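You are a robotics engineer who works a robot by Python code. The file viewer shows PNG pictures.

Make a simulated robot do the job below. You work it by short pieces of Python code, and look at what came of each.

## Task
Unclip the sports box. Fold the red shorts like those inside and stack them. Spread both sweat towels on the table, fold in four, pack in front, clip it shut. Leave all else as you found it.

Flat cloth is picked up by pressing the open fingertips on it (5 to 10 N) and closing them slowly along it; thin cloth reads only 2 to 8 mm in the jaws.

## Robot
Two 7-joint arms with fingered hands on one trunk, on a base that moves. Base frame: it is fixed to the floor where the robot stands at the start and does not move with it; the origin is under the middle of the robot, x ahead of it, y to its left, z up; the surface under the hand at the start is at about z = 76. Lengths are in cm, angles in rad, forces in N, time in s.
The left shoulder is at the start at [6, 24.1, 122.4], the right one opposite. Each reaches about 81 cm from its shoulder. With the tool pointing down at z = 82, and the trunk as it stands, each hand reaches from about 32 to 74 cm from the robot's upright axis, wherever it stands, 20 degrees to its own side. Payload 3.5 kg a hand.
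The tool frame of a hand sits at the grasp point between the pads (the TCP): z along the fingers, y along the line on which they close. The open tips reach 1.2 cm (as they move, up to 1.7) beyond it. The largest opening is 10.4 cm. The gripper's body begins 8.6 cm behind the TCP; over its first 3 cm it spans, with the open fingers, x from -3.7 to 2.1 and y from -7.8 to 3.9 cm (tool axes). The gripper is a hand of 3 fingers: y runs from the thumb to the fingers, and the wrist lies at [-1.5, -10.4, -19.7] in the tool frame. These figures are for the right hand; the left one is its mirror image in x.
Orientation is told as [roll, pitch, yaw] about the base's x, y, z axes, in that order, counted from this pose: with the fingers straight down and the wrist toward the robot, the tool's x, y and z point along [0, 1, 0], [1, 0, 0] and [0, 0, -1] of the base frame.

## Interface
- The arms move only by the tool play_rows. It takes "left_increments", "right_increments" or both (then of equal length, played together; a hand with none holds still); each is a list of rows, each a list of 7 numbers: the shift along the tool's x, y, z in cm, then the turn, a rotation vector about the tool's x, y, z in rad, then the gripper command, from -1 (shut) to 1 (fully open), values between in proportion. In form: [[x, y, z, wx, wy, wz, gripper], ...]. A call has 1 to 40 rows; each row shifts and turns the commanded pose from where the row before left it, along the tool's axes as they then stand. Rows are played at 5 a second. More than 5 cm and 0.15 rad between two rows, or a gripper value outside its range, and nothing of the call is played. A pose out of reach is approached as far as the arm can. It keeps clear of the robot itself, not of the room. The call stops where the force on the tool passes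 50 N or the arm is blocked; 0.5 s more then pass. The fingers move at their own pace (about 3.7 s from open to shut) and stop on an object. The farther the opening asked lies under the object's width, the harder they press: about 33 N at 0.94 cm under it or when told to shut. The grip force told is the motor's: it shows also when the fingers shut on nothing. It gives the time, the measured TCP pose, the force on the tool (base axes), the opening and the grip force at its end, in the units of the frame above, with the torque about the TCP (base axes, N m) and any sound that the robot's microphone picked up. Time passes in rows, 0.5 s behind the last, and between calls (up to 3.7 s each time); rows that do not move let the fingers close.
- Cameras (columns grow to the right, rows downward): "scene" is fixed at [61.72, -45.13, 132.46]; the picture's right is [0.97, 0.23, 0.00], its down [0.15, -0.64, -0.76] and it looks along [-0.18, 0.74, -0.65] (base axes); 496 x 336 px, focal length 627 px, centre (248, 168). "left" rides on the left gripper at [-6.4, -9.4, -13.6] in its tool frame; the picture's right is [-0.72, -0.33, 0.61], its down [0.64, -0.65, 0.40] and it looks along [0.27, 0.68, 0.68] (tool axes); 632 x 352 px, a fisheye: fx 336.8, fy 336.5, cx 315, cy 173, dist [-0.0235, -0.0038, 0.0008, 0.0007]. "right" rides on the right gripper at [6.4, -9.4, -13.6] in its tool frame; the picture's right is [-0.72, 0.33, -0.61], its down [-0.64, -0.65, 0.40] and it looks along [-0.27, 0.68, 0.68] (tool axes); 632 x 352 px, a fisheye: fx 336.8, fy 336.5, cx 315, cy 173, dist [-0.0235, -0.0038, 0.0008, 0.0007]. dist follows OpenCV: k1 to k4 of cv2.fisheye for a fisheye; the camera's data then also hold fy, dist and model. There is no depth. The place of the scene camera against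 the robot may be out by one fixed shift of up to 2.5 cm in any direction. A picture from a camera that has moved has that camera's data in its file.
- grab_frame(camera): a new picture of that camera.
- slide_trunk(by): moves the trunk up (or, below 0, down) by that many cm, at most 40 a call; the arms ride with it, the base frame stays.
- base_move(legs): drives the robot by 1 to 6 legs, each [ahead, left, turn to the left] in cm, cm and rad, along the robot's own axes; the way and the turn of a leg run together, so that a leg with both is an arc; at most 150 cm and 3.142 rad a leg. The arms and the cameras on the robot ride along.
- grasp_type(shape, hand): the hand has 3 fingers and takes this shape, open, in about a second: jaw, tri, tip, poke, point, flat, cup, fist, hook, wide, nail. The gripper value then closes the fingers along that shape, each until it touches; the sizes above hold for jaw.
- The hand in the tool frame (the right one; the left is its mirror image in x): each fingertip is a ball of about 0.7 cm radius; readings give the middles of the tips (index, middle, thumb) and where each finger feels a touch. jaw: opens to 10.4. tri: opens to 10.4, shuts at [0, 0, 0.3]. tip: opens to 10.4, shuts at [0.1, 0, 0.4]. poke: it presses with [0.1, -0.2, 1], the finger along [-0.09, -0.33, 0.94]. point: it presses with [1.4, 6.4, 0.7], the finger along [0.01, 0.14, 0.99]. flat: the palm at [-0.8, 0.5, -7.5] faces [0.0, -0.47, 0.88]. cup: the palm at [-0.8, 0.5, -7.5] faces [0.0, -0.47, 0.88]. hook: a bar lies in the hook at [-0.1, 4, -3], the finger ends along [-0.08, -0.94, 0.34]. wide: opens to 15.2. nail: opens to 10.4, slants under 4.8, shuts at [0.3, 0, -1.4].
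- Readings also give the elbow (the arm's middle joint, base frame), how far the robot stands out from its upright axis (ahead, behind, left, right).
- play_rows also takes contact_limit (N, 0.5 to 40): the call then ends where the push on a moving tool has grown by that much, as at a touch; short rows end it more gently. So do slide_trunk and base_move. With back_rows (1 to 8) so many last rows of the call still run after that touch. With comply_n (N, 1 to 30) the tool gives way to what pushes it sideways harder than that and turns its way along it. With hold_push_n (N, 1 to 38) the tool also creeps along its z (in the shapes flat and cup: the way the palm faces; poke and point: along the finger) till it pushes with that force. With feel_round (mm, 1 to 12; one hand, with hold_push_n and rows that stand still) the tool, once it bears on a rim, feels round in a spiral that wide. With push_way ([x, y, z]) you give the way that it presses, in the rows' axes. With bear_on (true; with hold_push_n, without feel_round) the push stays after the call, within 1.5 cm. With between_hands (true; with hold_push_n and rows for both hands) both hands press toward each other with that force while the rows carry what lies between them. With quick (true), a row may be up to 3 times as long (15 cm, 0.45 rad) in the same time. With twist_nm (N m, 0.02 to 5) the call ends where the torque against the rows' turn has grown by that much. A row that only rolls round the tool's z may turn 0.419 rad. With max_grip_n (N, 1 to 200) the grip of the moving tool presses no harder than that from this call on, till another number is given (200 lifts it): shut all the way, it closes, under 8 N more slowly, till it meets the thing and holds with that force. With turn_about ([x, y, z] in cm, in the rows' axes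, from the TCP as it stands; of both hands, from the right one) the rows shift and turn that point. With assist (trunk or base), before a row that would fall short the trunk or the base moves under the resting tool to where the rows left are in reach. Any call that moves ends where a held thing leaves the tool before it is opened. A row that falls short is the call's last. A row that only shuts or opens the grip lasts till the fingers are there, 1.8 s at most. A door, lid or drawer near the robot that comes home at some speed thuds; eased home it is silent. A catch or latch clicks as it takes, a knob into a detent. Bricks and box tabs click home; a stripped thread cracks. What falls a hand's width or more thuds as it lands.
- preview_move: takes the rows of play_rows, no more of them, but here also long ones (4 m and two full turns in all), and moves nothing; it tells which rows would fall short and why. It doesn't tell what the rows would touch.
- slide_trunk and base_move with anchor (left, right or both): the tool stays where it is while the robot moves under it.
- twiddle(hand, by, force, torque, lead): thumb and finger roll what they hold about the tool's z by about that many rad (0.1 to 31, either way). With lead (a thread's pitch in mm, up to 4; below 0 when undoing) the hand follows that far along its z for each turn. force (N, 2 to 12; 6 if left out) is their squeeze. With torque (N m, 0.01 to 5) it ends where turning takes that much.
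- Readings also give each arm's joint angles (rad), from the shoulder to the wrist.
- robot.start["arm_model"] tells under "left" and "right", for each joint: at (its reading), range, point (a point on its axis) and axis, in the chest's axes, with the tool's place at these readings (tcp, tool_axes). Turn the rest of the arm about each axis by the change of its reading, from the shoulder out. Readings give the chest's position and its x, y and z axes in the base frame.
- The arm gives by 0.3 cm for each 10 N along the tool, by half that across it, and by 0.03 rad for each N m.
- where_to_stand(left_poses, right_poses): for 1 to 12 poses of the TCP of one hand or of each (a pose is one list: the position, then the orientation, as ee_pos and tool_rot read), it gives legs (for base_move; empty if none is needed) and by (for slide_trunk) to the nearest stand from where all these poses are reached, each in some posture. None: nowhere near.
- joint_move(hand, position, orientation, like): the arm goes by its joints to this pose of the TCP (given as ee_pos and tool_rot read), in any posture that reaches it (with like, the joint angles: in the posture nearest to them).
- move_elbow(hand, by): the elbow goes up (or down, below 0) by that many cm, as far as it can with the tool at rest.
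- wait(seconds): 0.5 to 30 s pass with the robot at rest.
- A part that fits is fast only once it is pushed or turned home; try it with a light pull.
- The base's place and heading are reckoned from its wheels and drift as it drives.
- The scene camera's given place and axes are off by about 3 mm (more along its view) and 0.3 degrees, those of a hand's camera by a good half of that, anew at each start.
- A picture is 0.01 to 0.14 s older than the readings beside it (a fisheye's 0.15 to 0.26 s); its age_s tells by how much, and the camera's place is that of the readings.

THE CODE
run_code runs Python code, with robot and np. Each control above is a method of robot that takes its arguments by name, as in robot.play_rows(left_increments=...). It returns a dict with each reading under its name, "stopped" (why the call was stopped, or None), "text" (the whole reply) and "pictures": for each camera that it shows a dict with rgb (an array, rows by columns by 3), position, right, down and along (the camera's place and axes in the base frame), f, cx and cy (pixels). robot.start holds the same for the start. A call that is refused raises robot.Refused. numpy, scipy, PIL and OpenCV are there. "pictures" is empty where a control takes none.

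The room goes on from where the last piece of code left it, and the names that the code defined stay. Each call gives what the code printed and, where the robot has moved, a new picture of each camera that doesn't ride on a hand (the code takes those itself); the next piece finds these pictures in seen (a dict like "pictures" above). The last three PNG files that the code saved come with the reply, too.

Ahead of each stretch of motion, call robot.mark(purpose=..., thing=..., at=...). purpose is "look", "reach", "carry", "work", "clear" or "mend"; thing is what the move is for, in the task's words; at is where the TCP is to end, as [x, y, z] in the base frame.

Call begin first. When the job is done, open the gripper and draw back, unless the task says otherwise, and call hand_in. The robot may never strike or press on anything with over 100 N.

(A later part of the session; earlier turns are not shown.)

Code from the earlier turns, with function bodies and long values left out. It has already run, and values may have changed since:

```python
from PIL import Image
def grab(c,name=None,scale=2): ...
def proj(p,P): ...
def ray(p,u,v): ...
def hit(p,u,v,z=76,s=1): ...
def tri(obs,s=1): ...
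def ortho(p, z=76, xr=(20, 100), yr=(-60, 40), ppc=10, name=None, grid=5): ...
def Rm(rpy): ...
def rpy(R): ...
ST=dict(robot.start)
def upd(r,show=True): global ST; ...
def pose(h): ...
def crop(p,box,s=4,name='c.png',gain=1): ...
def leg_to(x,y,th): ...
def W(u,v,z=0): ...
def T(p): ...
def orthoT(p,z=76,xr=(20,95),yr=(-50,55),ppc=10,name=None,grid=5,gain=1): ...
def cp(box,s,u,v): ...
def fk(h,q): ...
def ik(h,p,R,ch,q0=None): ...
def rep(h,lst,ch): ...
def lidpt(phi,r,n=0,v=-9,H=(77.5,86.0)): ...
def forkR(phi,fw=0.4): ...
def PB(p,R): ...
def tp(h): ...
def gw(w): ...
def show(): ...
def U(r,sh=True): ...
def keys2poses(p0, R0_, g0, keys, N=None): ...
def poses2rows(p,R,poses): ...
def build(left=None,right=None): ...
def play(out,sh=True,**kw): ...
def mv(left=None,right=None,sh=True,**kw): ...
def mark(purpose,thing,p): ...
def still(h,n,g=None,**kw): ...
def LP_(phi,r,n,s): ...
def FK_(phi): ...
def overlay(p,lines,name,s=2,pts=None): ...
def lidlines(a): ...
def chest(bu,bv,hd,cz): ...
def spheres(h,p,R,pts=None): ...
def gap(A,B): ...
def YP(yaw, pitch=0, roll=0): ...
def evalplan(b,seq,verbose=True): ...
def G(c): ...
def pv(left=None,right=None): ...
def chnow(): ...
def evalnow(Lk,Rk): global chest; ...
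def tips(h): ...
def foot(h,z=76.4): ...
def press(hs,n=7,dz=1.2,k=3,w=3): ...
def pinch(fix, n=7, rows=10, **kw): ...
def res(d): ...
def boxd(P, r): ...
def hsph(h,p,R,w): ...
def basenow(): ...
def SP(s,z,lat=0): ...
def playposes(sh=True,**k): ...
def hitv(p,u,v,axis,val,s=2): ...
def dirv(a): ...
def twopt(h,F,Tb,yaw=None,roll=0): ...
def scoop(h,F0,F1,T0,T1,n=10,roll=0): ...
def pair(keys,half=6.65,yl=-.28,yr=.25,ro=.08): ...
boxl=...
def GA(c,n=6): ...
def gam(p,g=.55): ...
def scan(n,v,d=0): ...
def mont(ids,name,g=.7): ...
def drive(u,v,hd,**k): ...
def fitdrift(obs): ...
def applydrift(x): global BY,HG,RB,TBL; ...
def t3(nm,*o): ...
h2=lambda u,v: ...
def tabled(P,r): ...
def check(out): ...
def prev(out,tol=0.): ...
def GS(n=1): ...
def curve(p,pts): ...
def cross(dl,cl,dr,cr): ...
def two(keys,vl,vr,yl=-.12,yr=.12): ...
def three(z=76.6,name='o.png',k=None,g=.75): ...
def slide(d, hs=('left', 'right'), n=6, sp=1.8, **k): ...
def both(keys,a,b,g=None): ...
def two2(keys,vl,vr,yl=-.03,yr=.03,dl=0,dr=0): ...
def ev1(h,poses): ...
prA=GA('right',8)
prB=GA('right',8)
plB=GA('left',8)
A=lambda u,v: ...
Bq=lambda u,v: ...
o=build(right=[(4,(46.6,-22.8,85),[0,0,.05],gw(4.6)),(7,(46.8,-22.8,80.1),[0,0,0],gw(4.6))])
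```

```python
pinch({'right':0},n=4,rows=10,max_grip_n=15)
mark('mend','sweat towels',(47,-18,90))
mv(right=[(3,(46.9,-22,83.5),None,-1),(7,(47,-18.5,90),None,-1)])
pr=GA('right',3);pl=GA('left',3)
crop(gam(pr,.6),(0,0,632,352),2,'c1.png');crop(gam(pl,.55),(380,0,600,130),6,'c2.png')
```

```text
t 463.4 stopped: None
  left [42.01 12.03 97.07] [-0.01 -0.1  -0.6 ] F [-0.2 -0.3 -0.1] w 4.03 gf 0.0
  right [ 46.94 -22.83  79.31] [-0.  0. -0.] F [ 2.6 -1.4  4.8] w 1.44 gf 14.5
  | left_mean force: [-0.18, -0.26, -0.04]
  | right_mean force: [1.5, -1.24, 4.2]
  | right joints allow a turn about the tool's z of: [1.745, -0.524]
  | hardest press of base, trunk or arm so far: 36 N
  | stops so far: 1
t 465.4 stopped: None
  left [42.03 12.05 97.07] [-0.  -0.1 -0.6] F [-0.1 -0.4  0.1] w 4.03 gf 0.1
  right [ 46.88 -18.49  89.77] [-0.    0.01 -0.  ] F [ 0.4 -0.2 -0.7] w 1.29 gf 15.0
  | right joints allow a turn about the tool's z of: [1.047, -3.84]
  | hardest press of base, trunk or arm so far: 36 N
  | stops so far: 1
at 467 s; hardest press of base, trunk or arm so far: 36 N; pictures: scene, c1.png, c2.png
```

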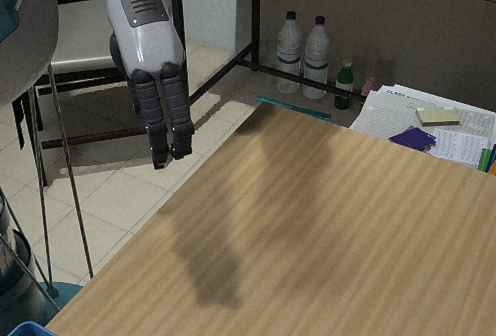

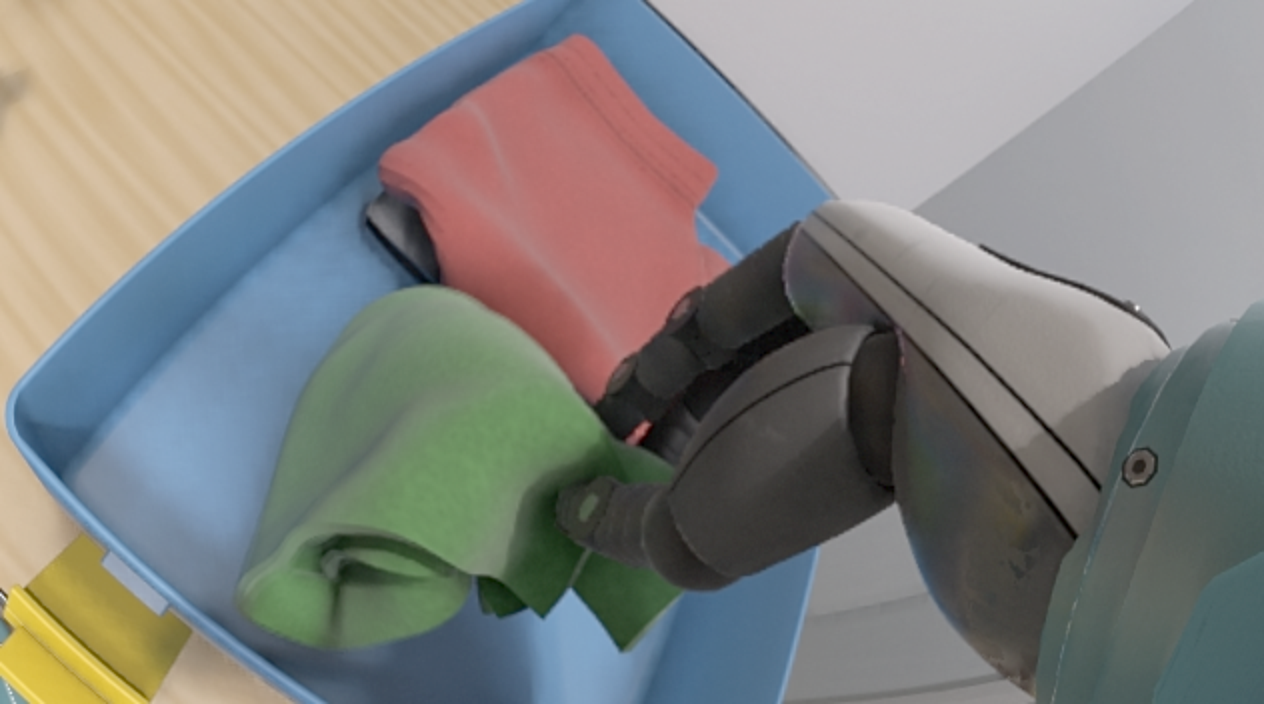

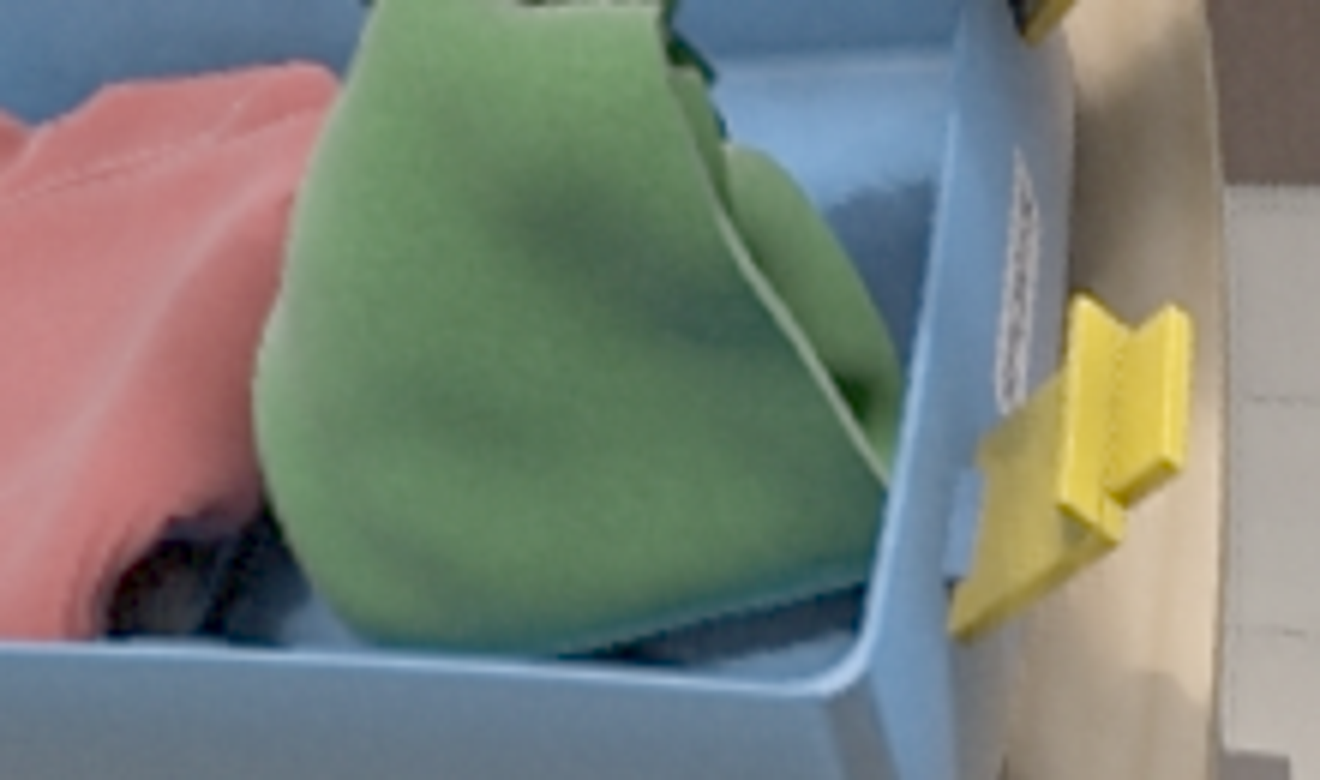

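```python
mark('mend','sweat towels',(48,14,104))
o=build(right=[(5,(47.5,-16,106),None,-1),(12,(48,12,106),[0,0,.05],-1)],left=[(8,(40,38,97),[0,-.25,-.8],gw(4))])
if prev(o):
    play(o)
    ps=GS(1);pr=grab('right');pl=grab('left');crop(gam(ps,.7),(0,0,496,336),2,'scene.png')
```

```text
CHECK left box 20.0 (row 0 part 0) table 21.7 (row 9 part 5); right box 10.4 (row 0 part 2) table 19.2 (row 0 part 5);  hands 20.7 (row 14)
PREVIEW 15 every row is in reach
t 470.1 stopped: None
  left [40.05 38.02 97.13] [ 0.01 -0.24 -0.8 ] F [-0.1 -1.2  0.1] w 4.03 gf 0.1
  right [ 47.95  11.88 106.15] [ 0.   -0.    0.05] F [-0.1  0.2 -0.3] w 1.29 gf 14.9
  | left joints allow a turn about the tool's z of: [0.0, 0.0]
  | right joints allow a turn about the tool's z of: [2.094, -3.665]
  | hardest press of base, trunk or arm so far: 36 N
  | stops so far: 1
at 472 s; hardest press of base, trunk or arm so far: 36 N; pictures: scene, right.png, left.png, scene.png
```

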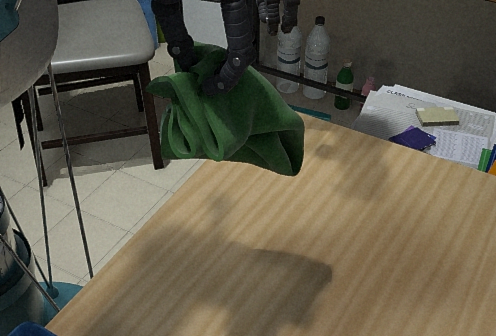

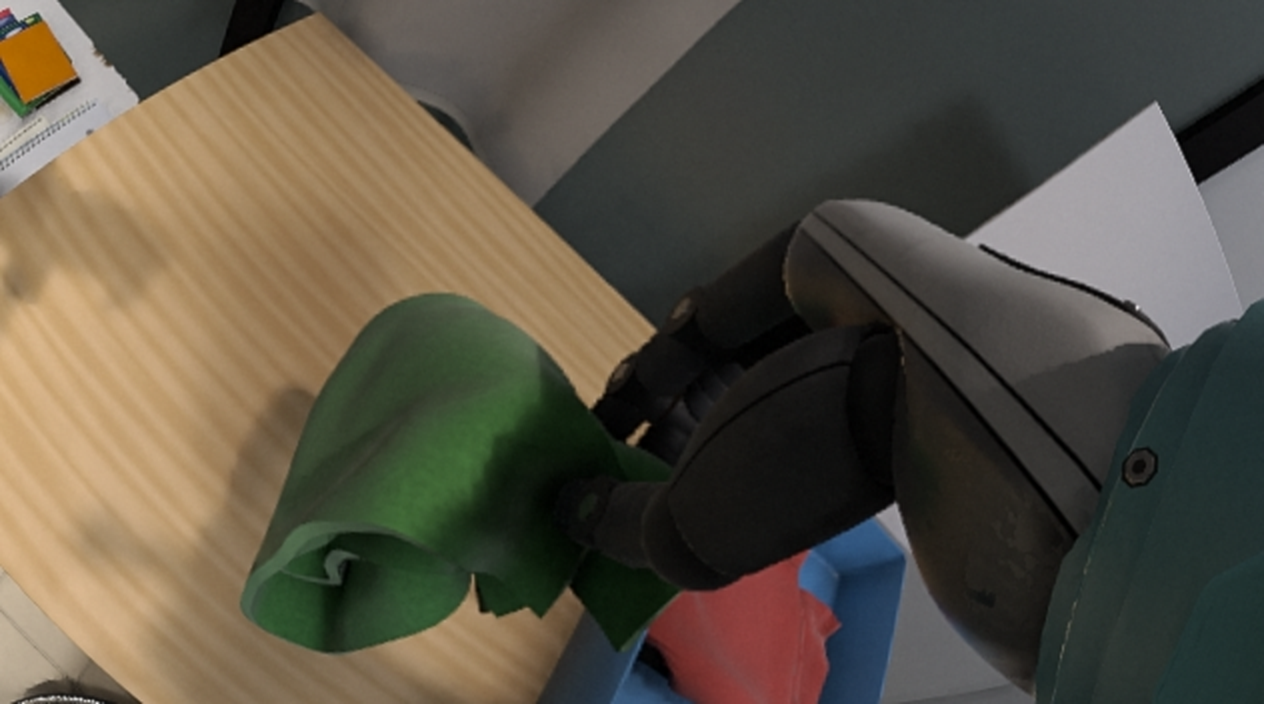

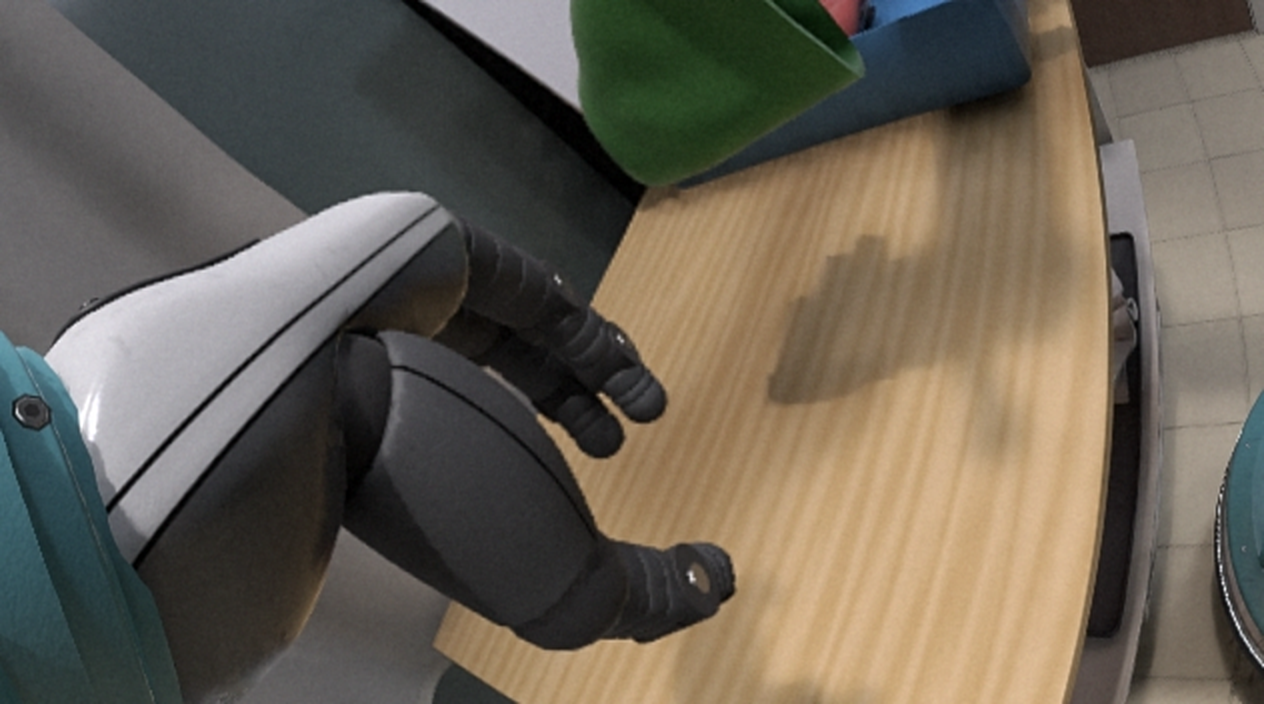

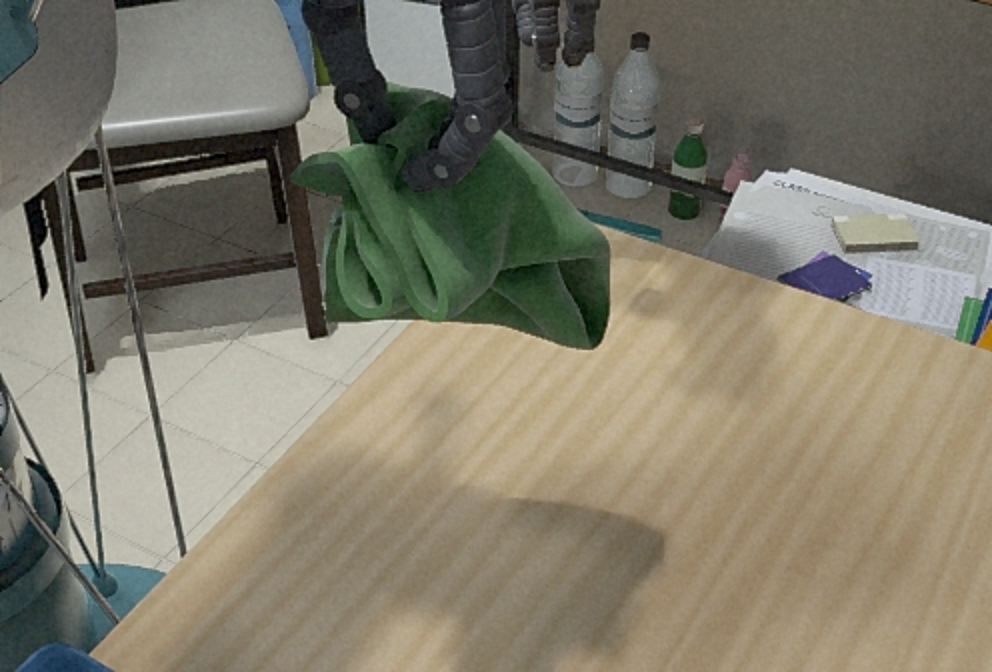

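```python
ps=GS(4);pr=GA('right',4);pl=GA('left',4)
t3('near end',(pl,*h2(863,72)),(pr,*h2(243,605)))
t3('far end',(pl,*h2(650,187)),(ps,*h2(597,348)))
t3('far top',(pl,*h2(580,95)),(ps,*h2(607,235)))
print(ST['left_joint angles'],T(ST['left_elbow']))
crop(gam(ps,.55),(135,30,325,190),6,'c1.png');crop(gam(pl,.55),(270,0,450,110),6,'c2.png');crop(gam(pr,.55),(100,130,360,340),5,'o.png')
```

```text
near end [40.9 16.5 93.8] [0.47, 0.47]
far end [55.1 18.2 93.1] [0.15, 0.15]
far top [ 55.1  17.4 100.1] [0.35, 0.35]
[0.464, 1.648, -0.862, 2.292, 1.452, -0.274, -0.204] [ 10.12671571  64.52208637 125.6       ]
at 476 s; hardest press of base, trunk or arm so far: 36 N; pictures: c1.png, c2.png, o.png
```

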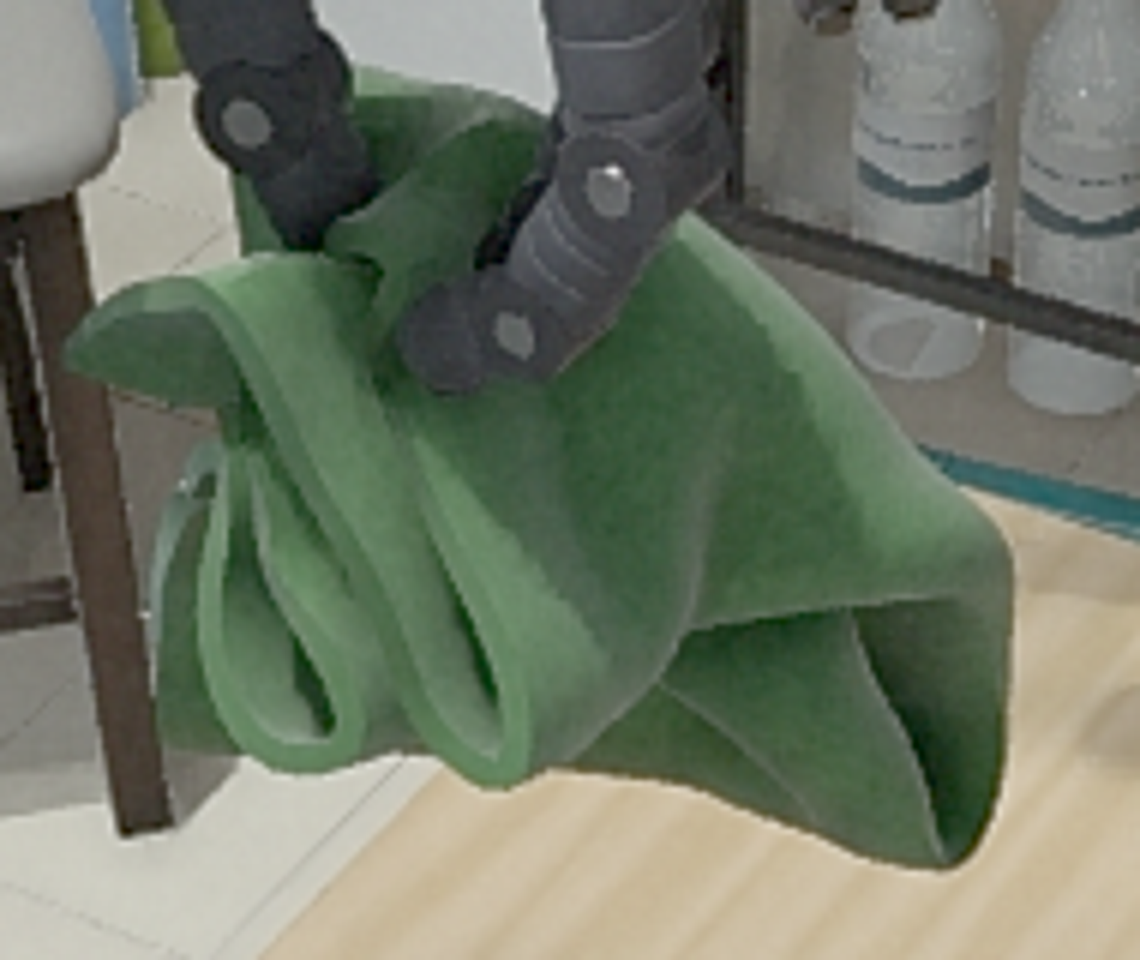

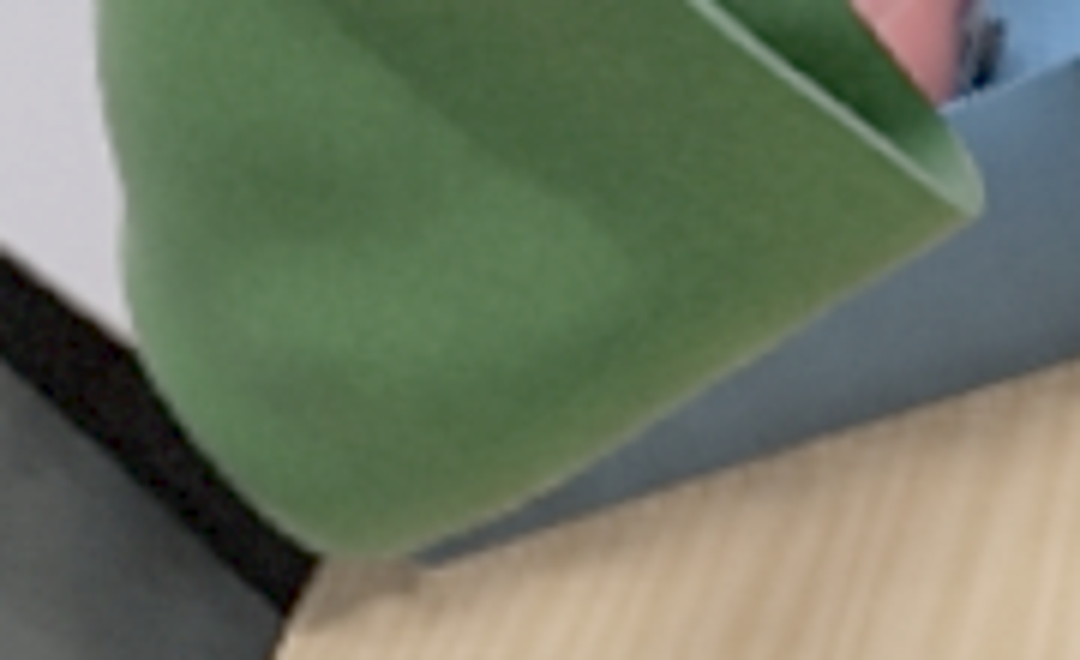

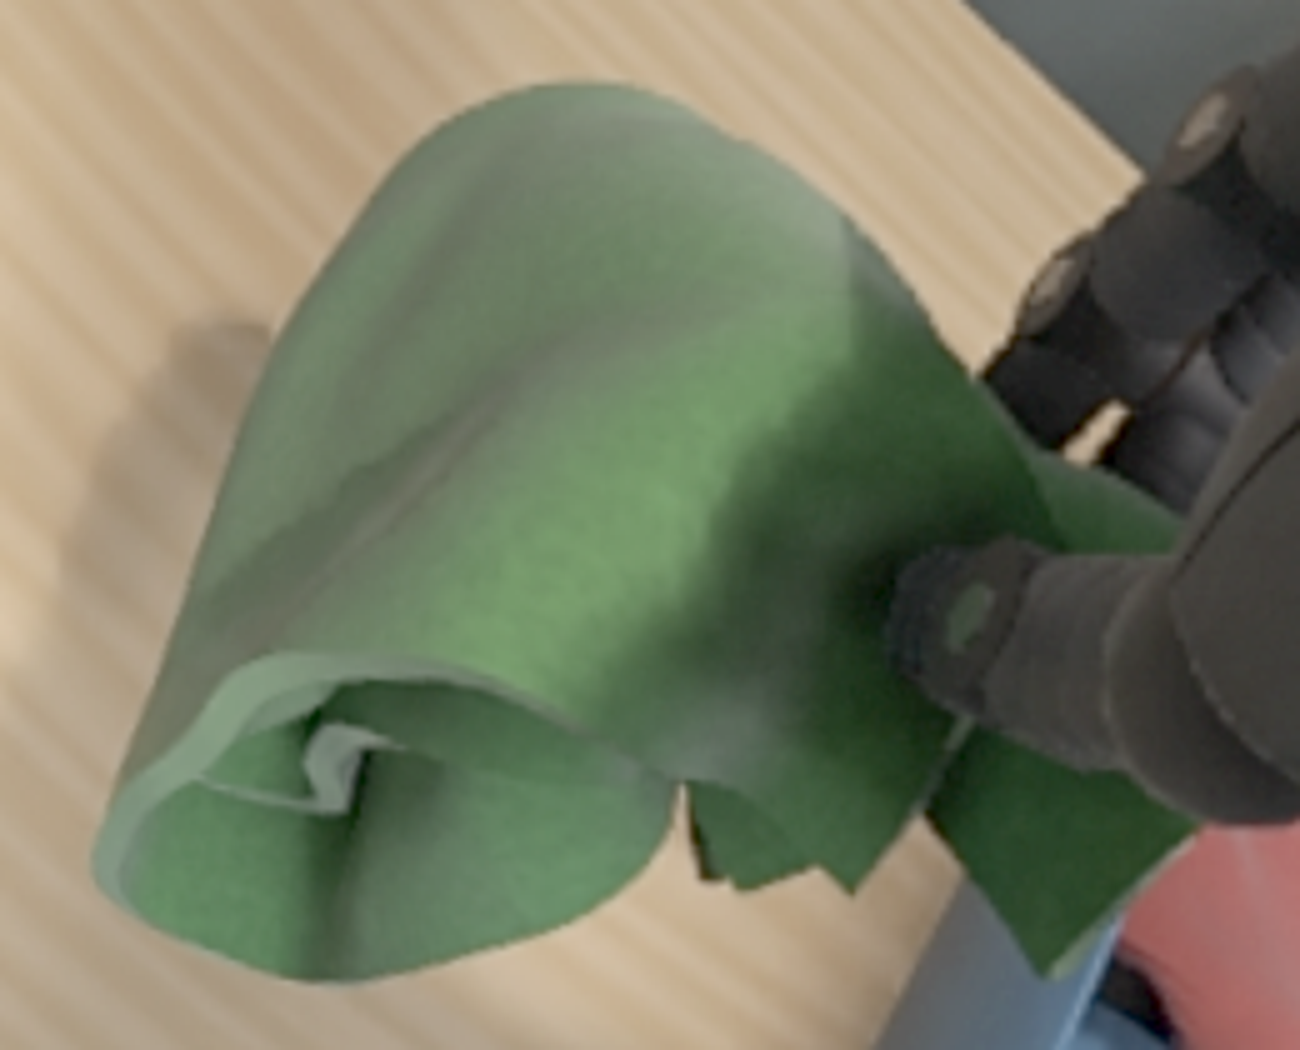

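```python
mark('mend','sweat towels',(47.5,8,80))
o=build(right=[(5,(47.5,18.5,93),[0,0,.05],-1),(8,(47.5,17,87),[0,0,.05],-1),(12,(47.5,10.5,82.5),[0,0,.05],-1),(15,(47.5,8,80.6),[0,0,.05],-1),(20,(47.5,7.7,80.8),[0,0,.05],gw(5.5)),(23,(47,6.5,85),[0,0,.05],gw(5.5)),(28,(43,-6,94),[0,-.1,.3],gw(5))],
        left=[(28,(43,36,90),[0,-.1,-1.1],gw(5))])
if prev(o):
    play(o,max_grip_n=200)
    ps=GS(3);pr=grab('right');pl=grab('left');crop(gam(ps,.6),(80,150,340,336),4,'scene.png')
```

```text
CHECK left box 37.2 (row 27 part 3) table 15.2 (row 27 part 5); right box 5.2 (row 26 part 2) table 6.2 (row 14 part 5);  hands 9.4 (row 5)
PREVIEW 28 every row is in reach
t 481.8 stopped: None
  left [42.97 35.96 89.99] [ 0.   -0.11 -1.11] F [0.7 0.2 0.1] w 4.85 gf 0.1
  right [42.92 -5.84 94.  ] [ 0.01 -0.1   0.29] F [ 0.9  0.4 -0.3] w 5.0 gf 0.1
  | left joints allow a turn about the tool's z of: [2.967, -2.094]
  | right joints allow a turn about the tool's z of: [1.571, -0.873]
  | hardest press of base, trunk or arm so far: 36 N
  | stops so far: 1
at 482 s; hardest press of base, trunk or arm so far: 36 N; pictures: scene, right.png, left.png, scene.png
```

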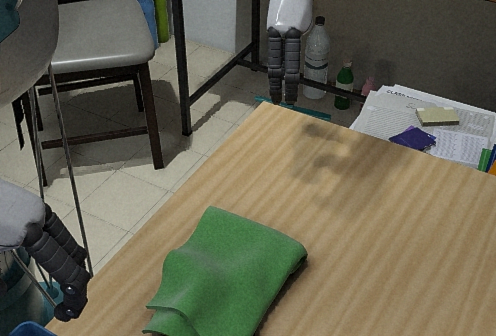

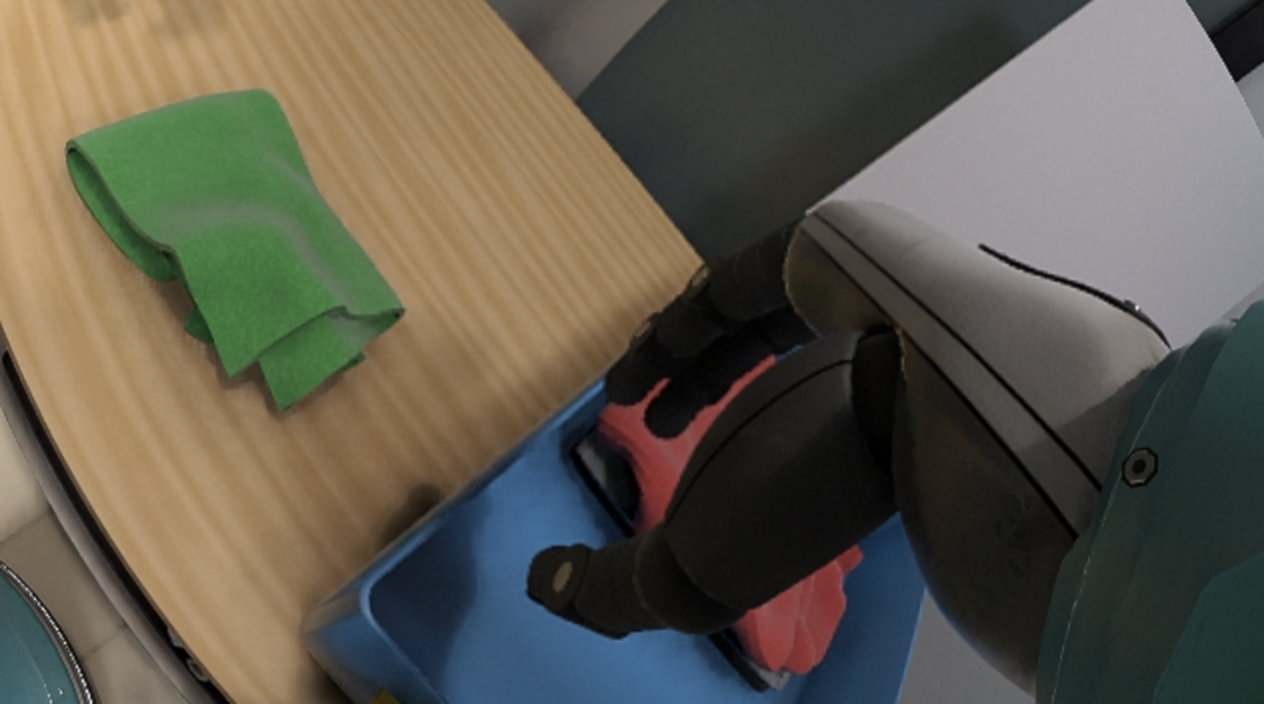

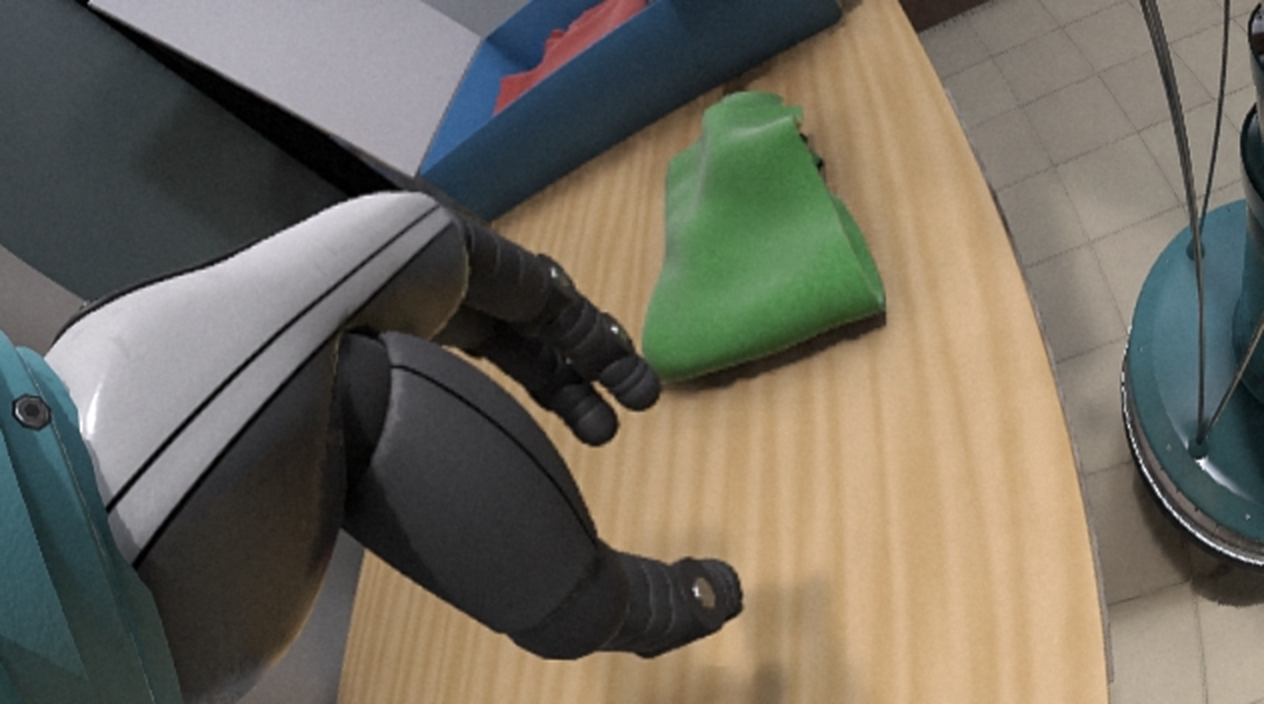

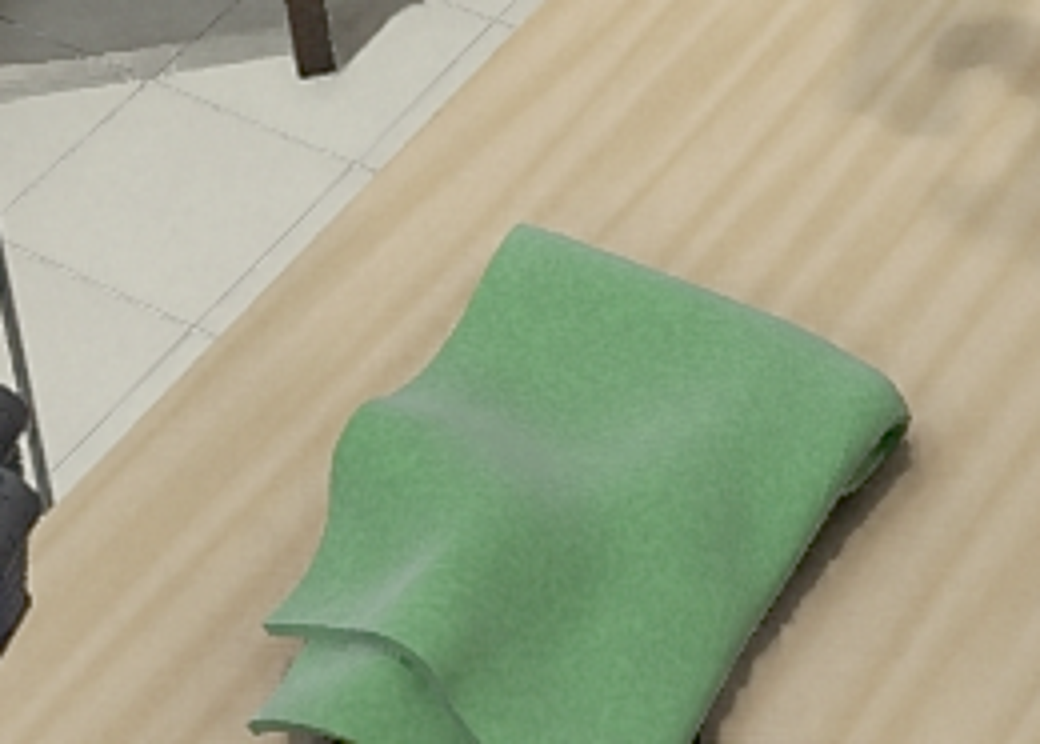

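```python
import inspect
pl=GA('left',6);pr=GA('right',6);ps=GS(6)
three(77.0,'o.png',k=dict(xr=(33,63),yr=(-5,30),ppc=20))
Image.fromarray(ps['rgb']).resize((1488,1008),Image.LANCZOS).save('s.png')
Image.fromarray(np.vstack([gam(pl,.75)['rgb'],gam(pr,.75)['rgb']])).resize((1264,1408),Image.LANCZOS).save('h.png')
print(tp('left')[0],tp('right')[0],basenow())
```

```text
[42.97499666 35.96204892 89.99      ] [42.91520314 -5.83916428 94.        ] [ 3.52 10.22  0.  ]
at 482 s; hardest press of base, trunk or arm so far: 36 N; pictures: o.png, s.png, h.png
```

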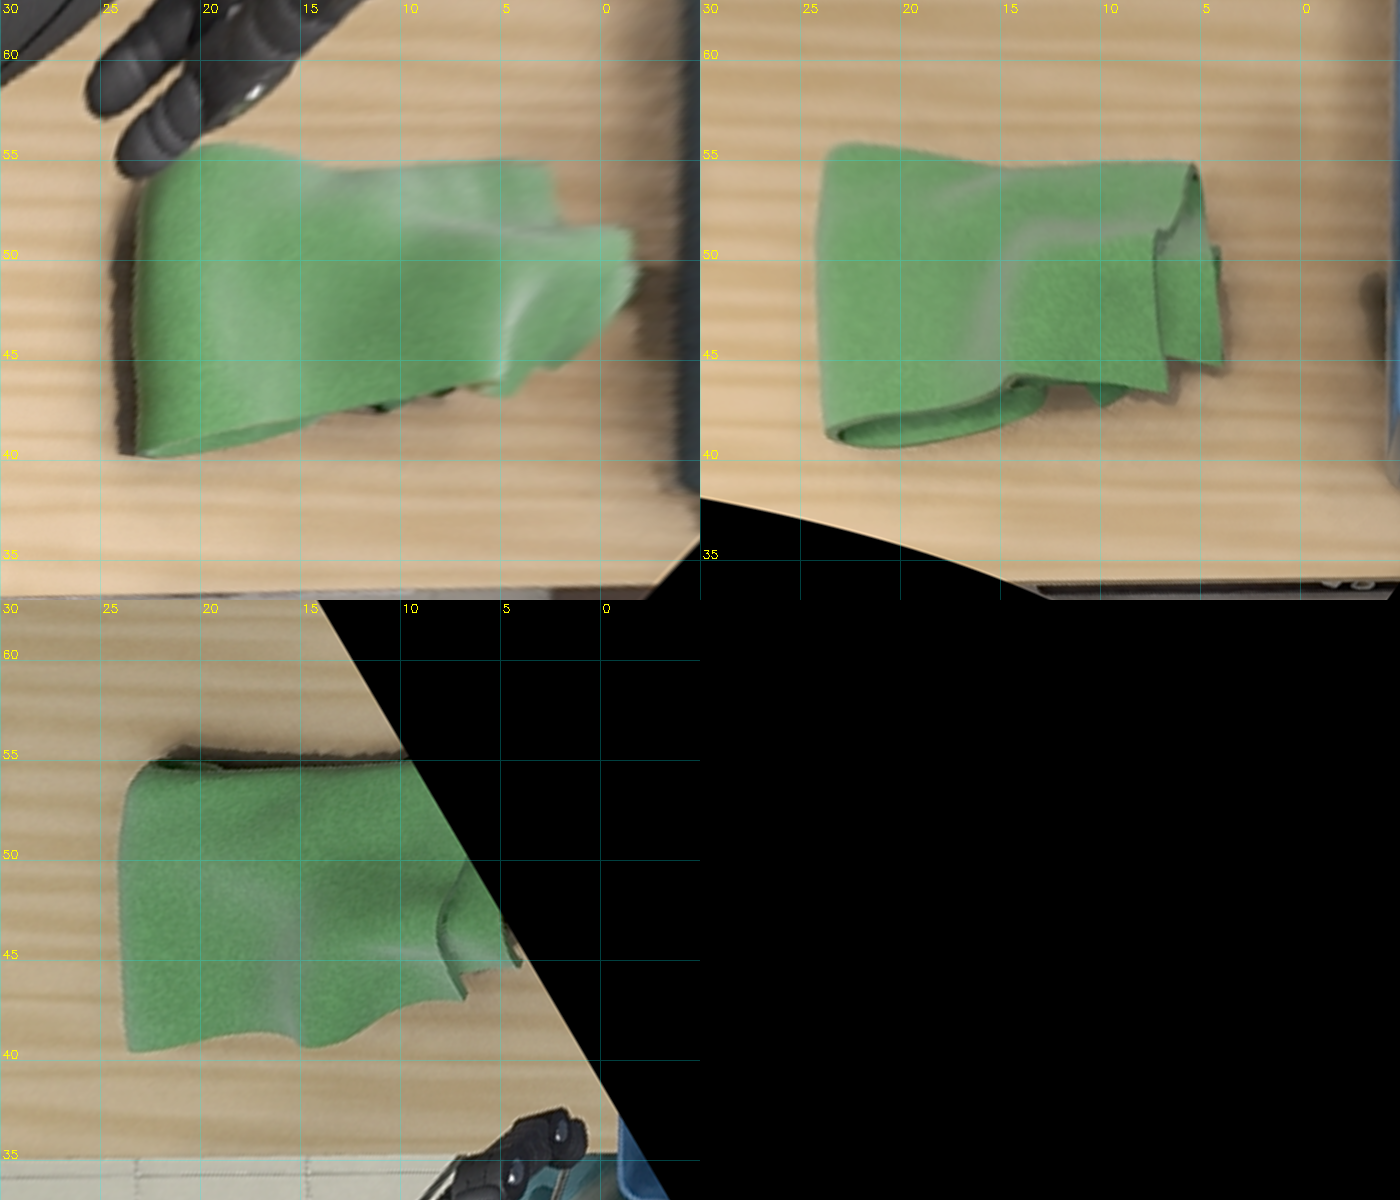

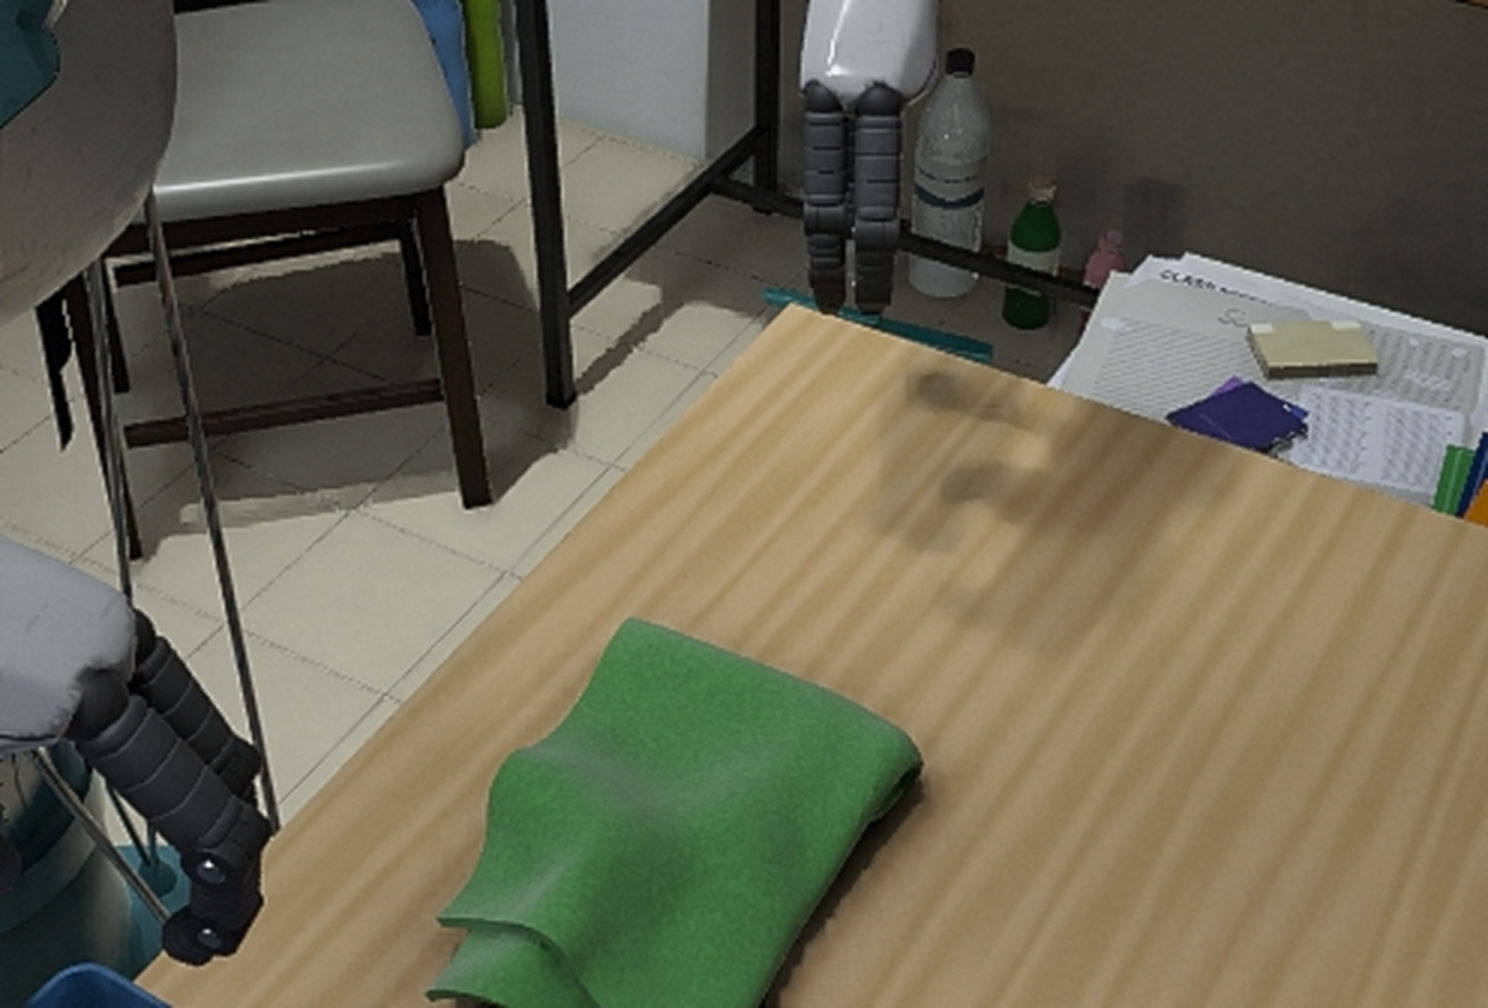

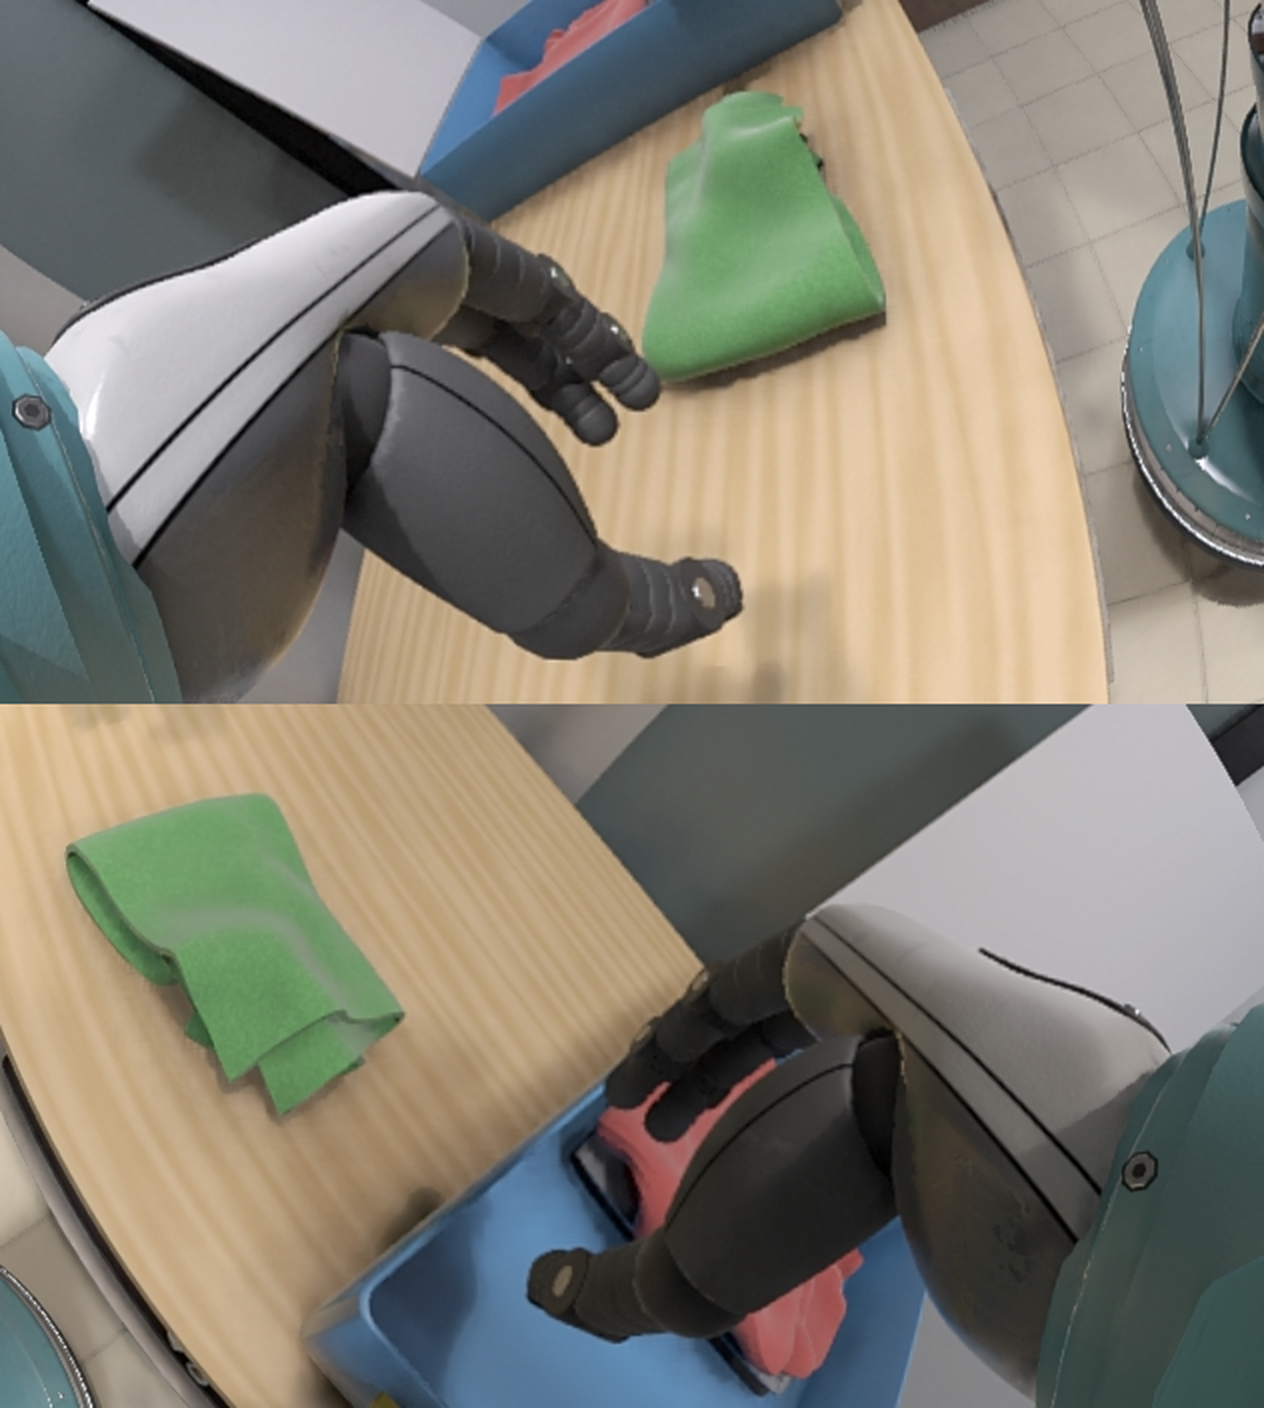

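```python
def d2(p,x,y,s): return (p,(x+.5)/s-.5,(y+.5)/s-.5)
t3('fold near corner',d2(pr,67,148,2),d2(pl,885,308,2),d2(ps,632,619,3))
t3('fold far corner',d2(pr,266,92,2),d2(pl,662,378,2),d2(ps,918,755,3))
t3('hump near',d2(pr,172,246,2),d2(ps,520,753,3))
t3('top corner',d2(pr,229,376,2),d2(ps,440,918,3))
t3('2nd corner',d2(pr,283,410,2),d2(ps,428,995,3))
im=Image.fromarray(gam(pr,.6)['rgb'][30:220,20:220]).resize((1200,1140),Image.BICUBIC);im.save('h.png')
im=Image.fromarray(gam(pl,.6)['rgb'][30:200,300:460]).resize((960,1020),Image.BICUBIC);im.save('s.png')
```

```text
fold near corner [40.6 23.2 77.1] [0.37, 0.46, 0.2]
fold far corner [54.5 22.6 77.3] [0.55, 0.65, 0.17]
hump near [42.8 12.6 80.3] [0.02, 0.02]
top corner [43.3  6.6 77.4] [0.05, 0.05]
2nd corner [44.8  3.9 77.1] [0.05, 0.05]
at 482 s; hardest press of base, trunk or arm so far: 36 N; pictures: h.png, s.png
```

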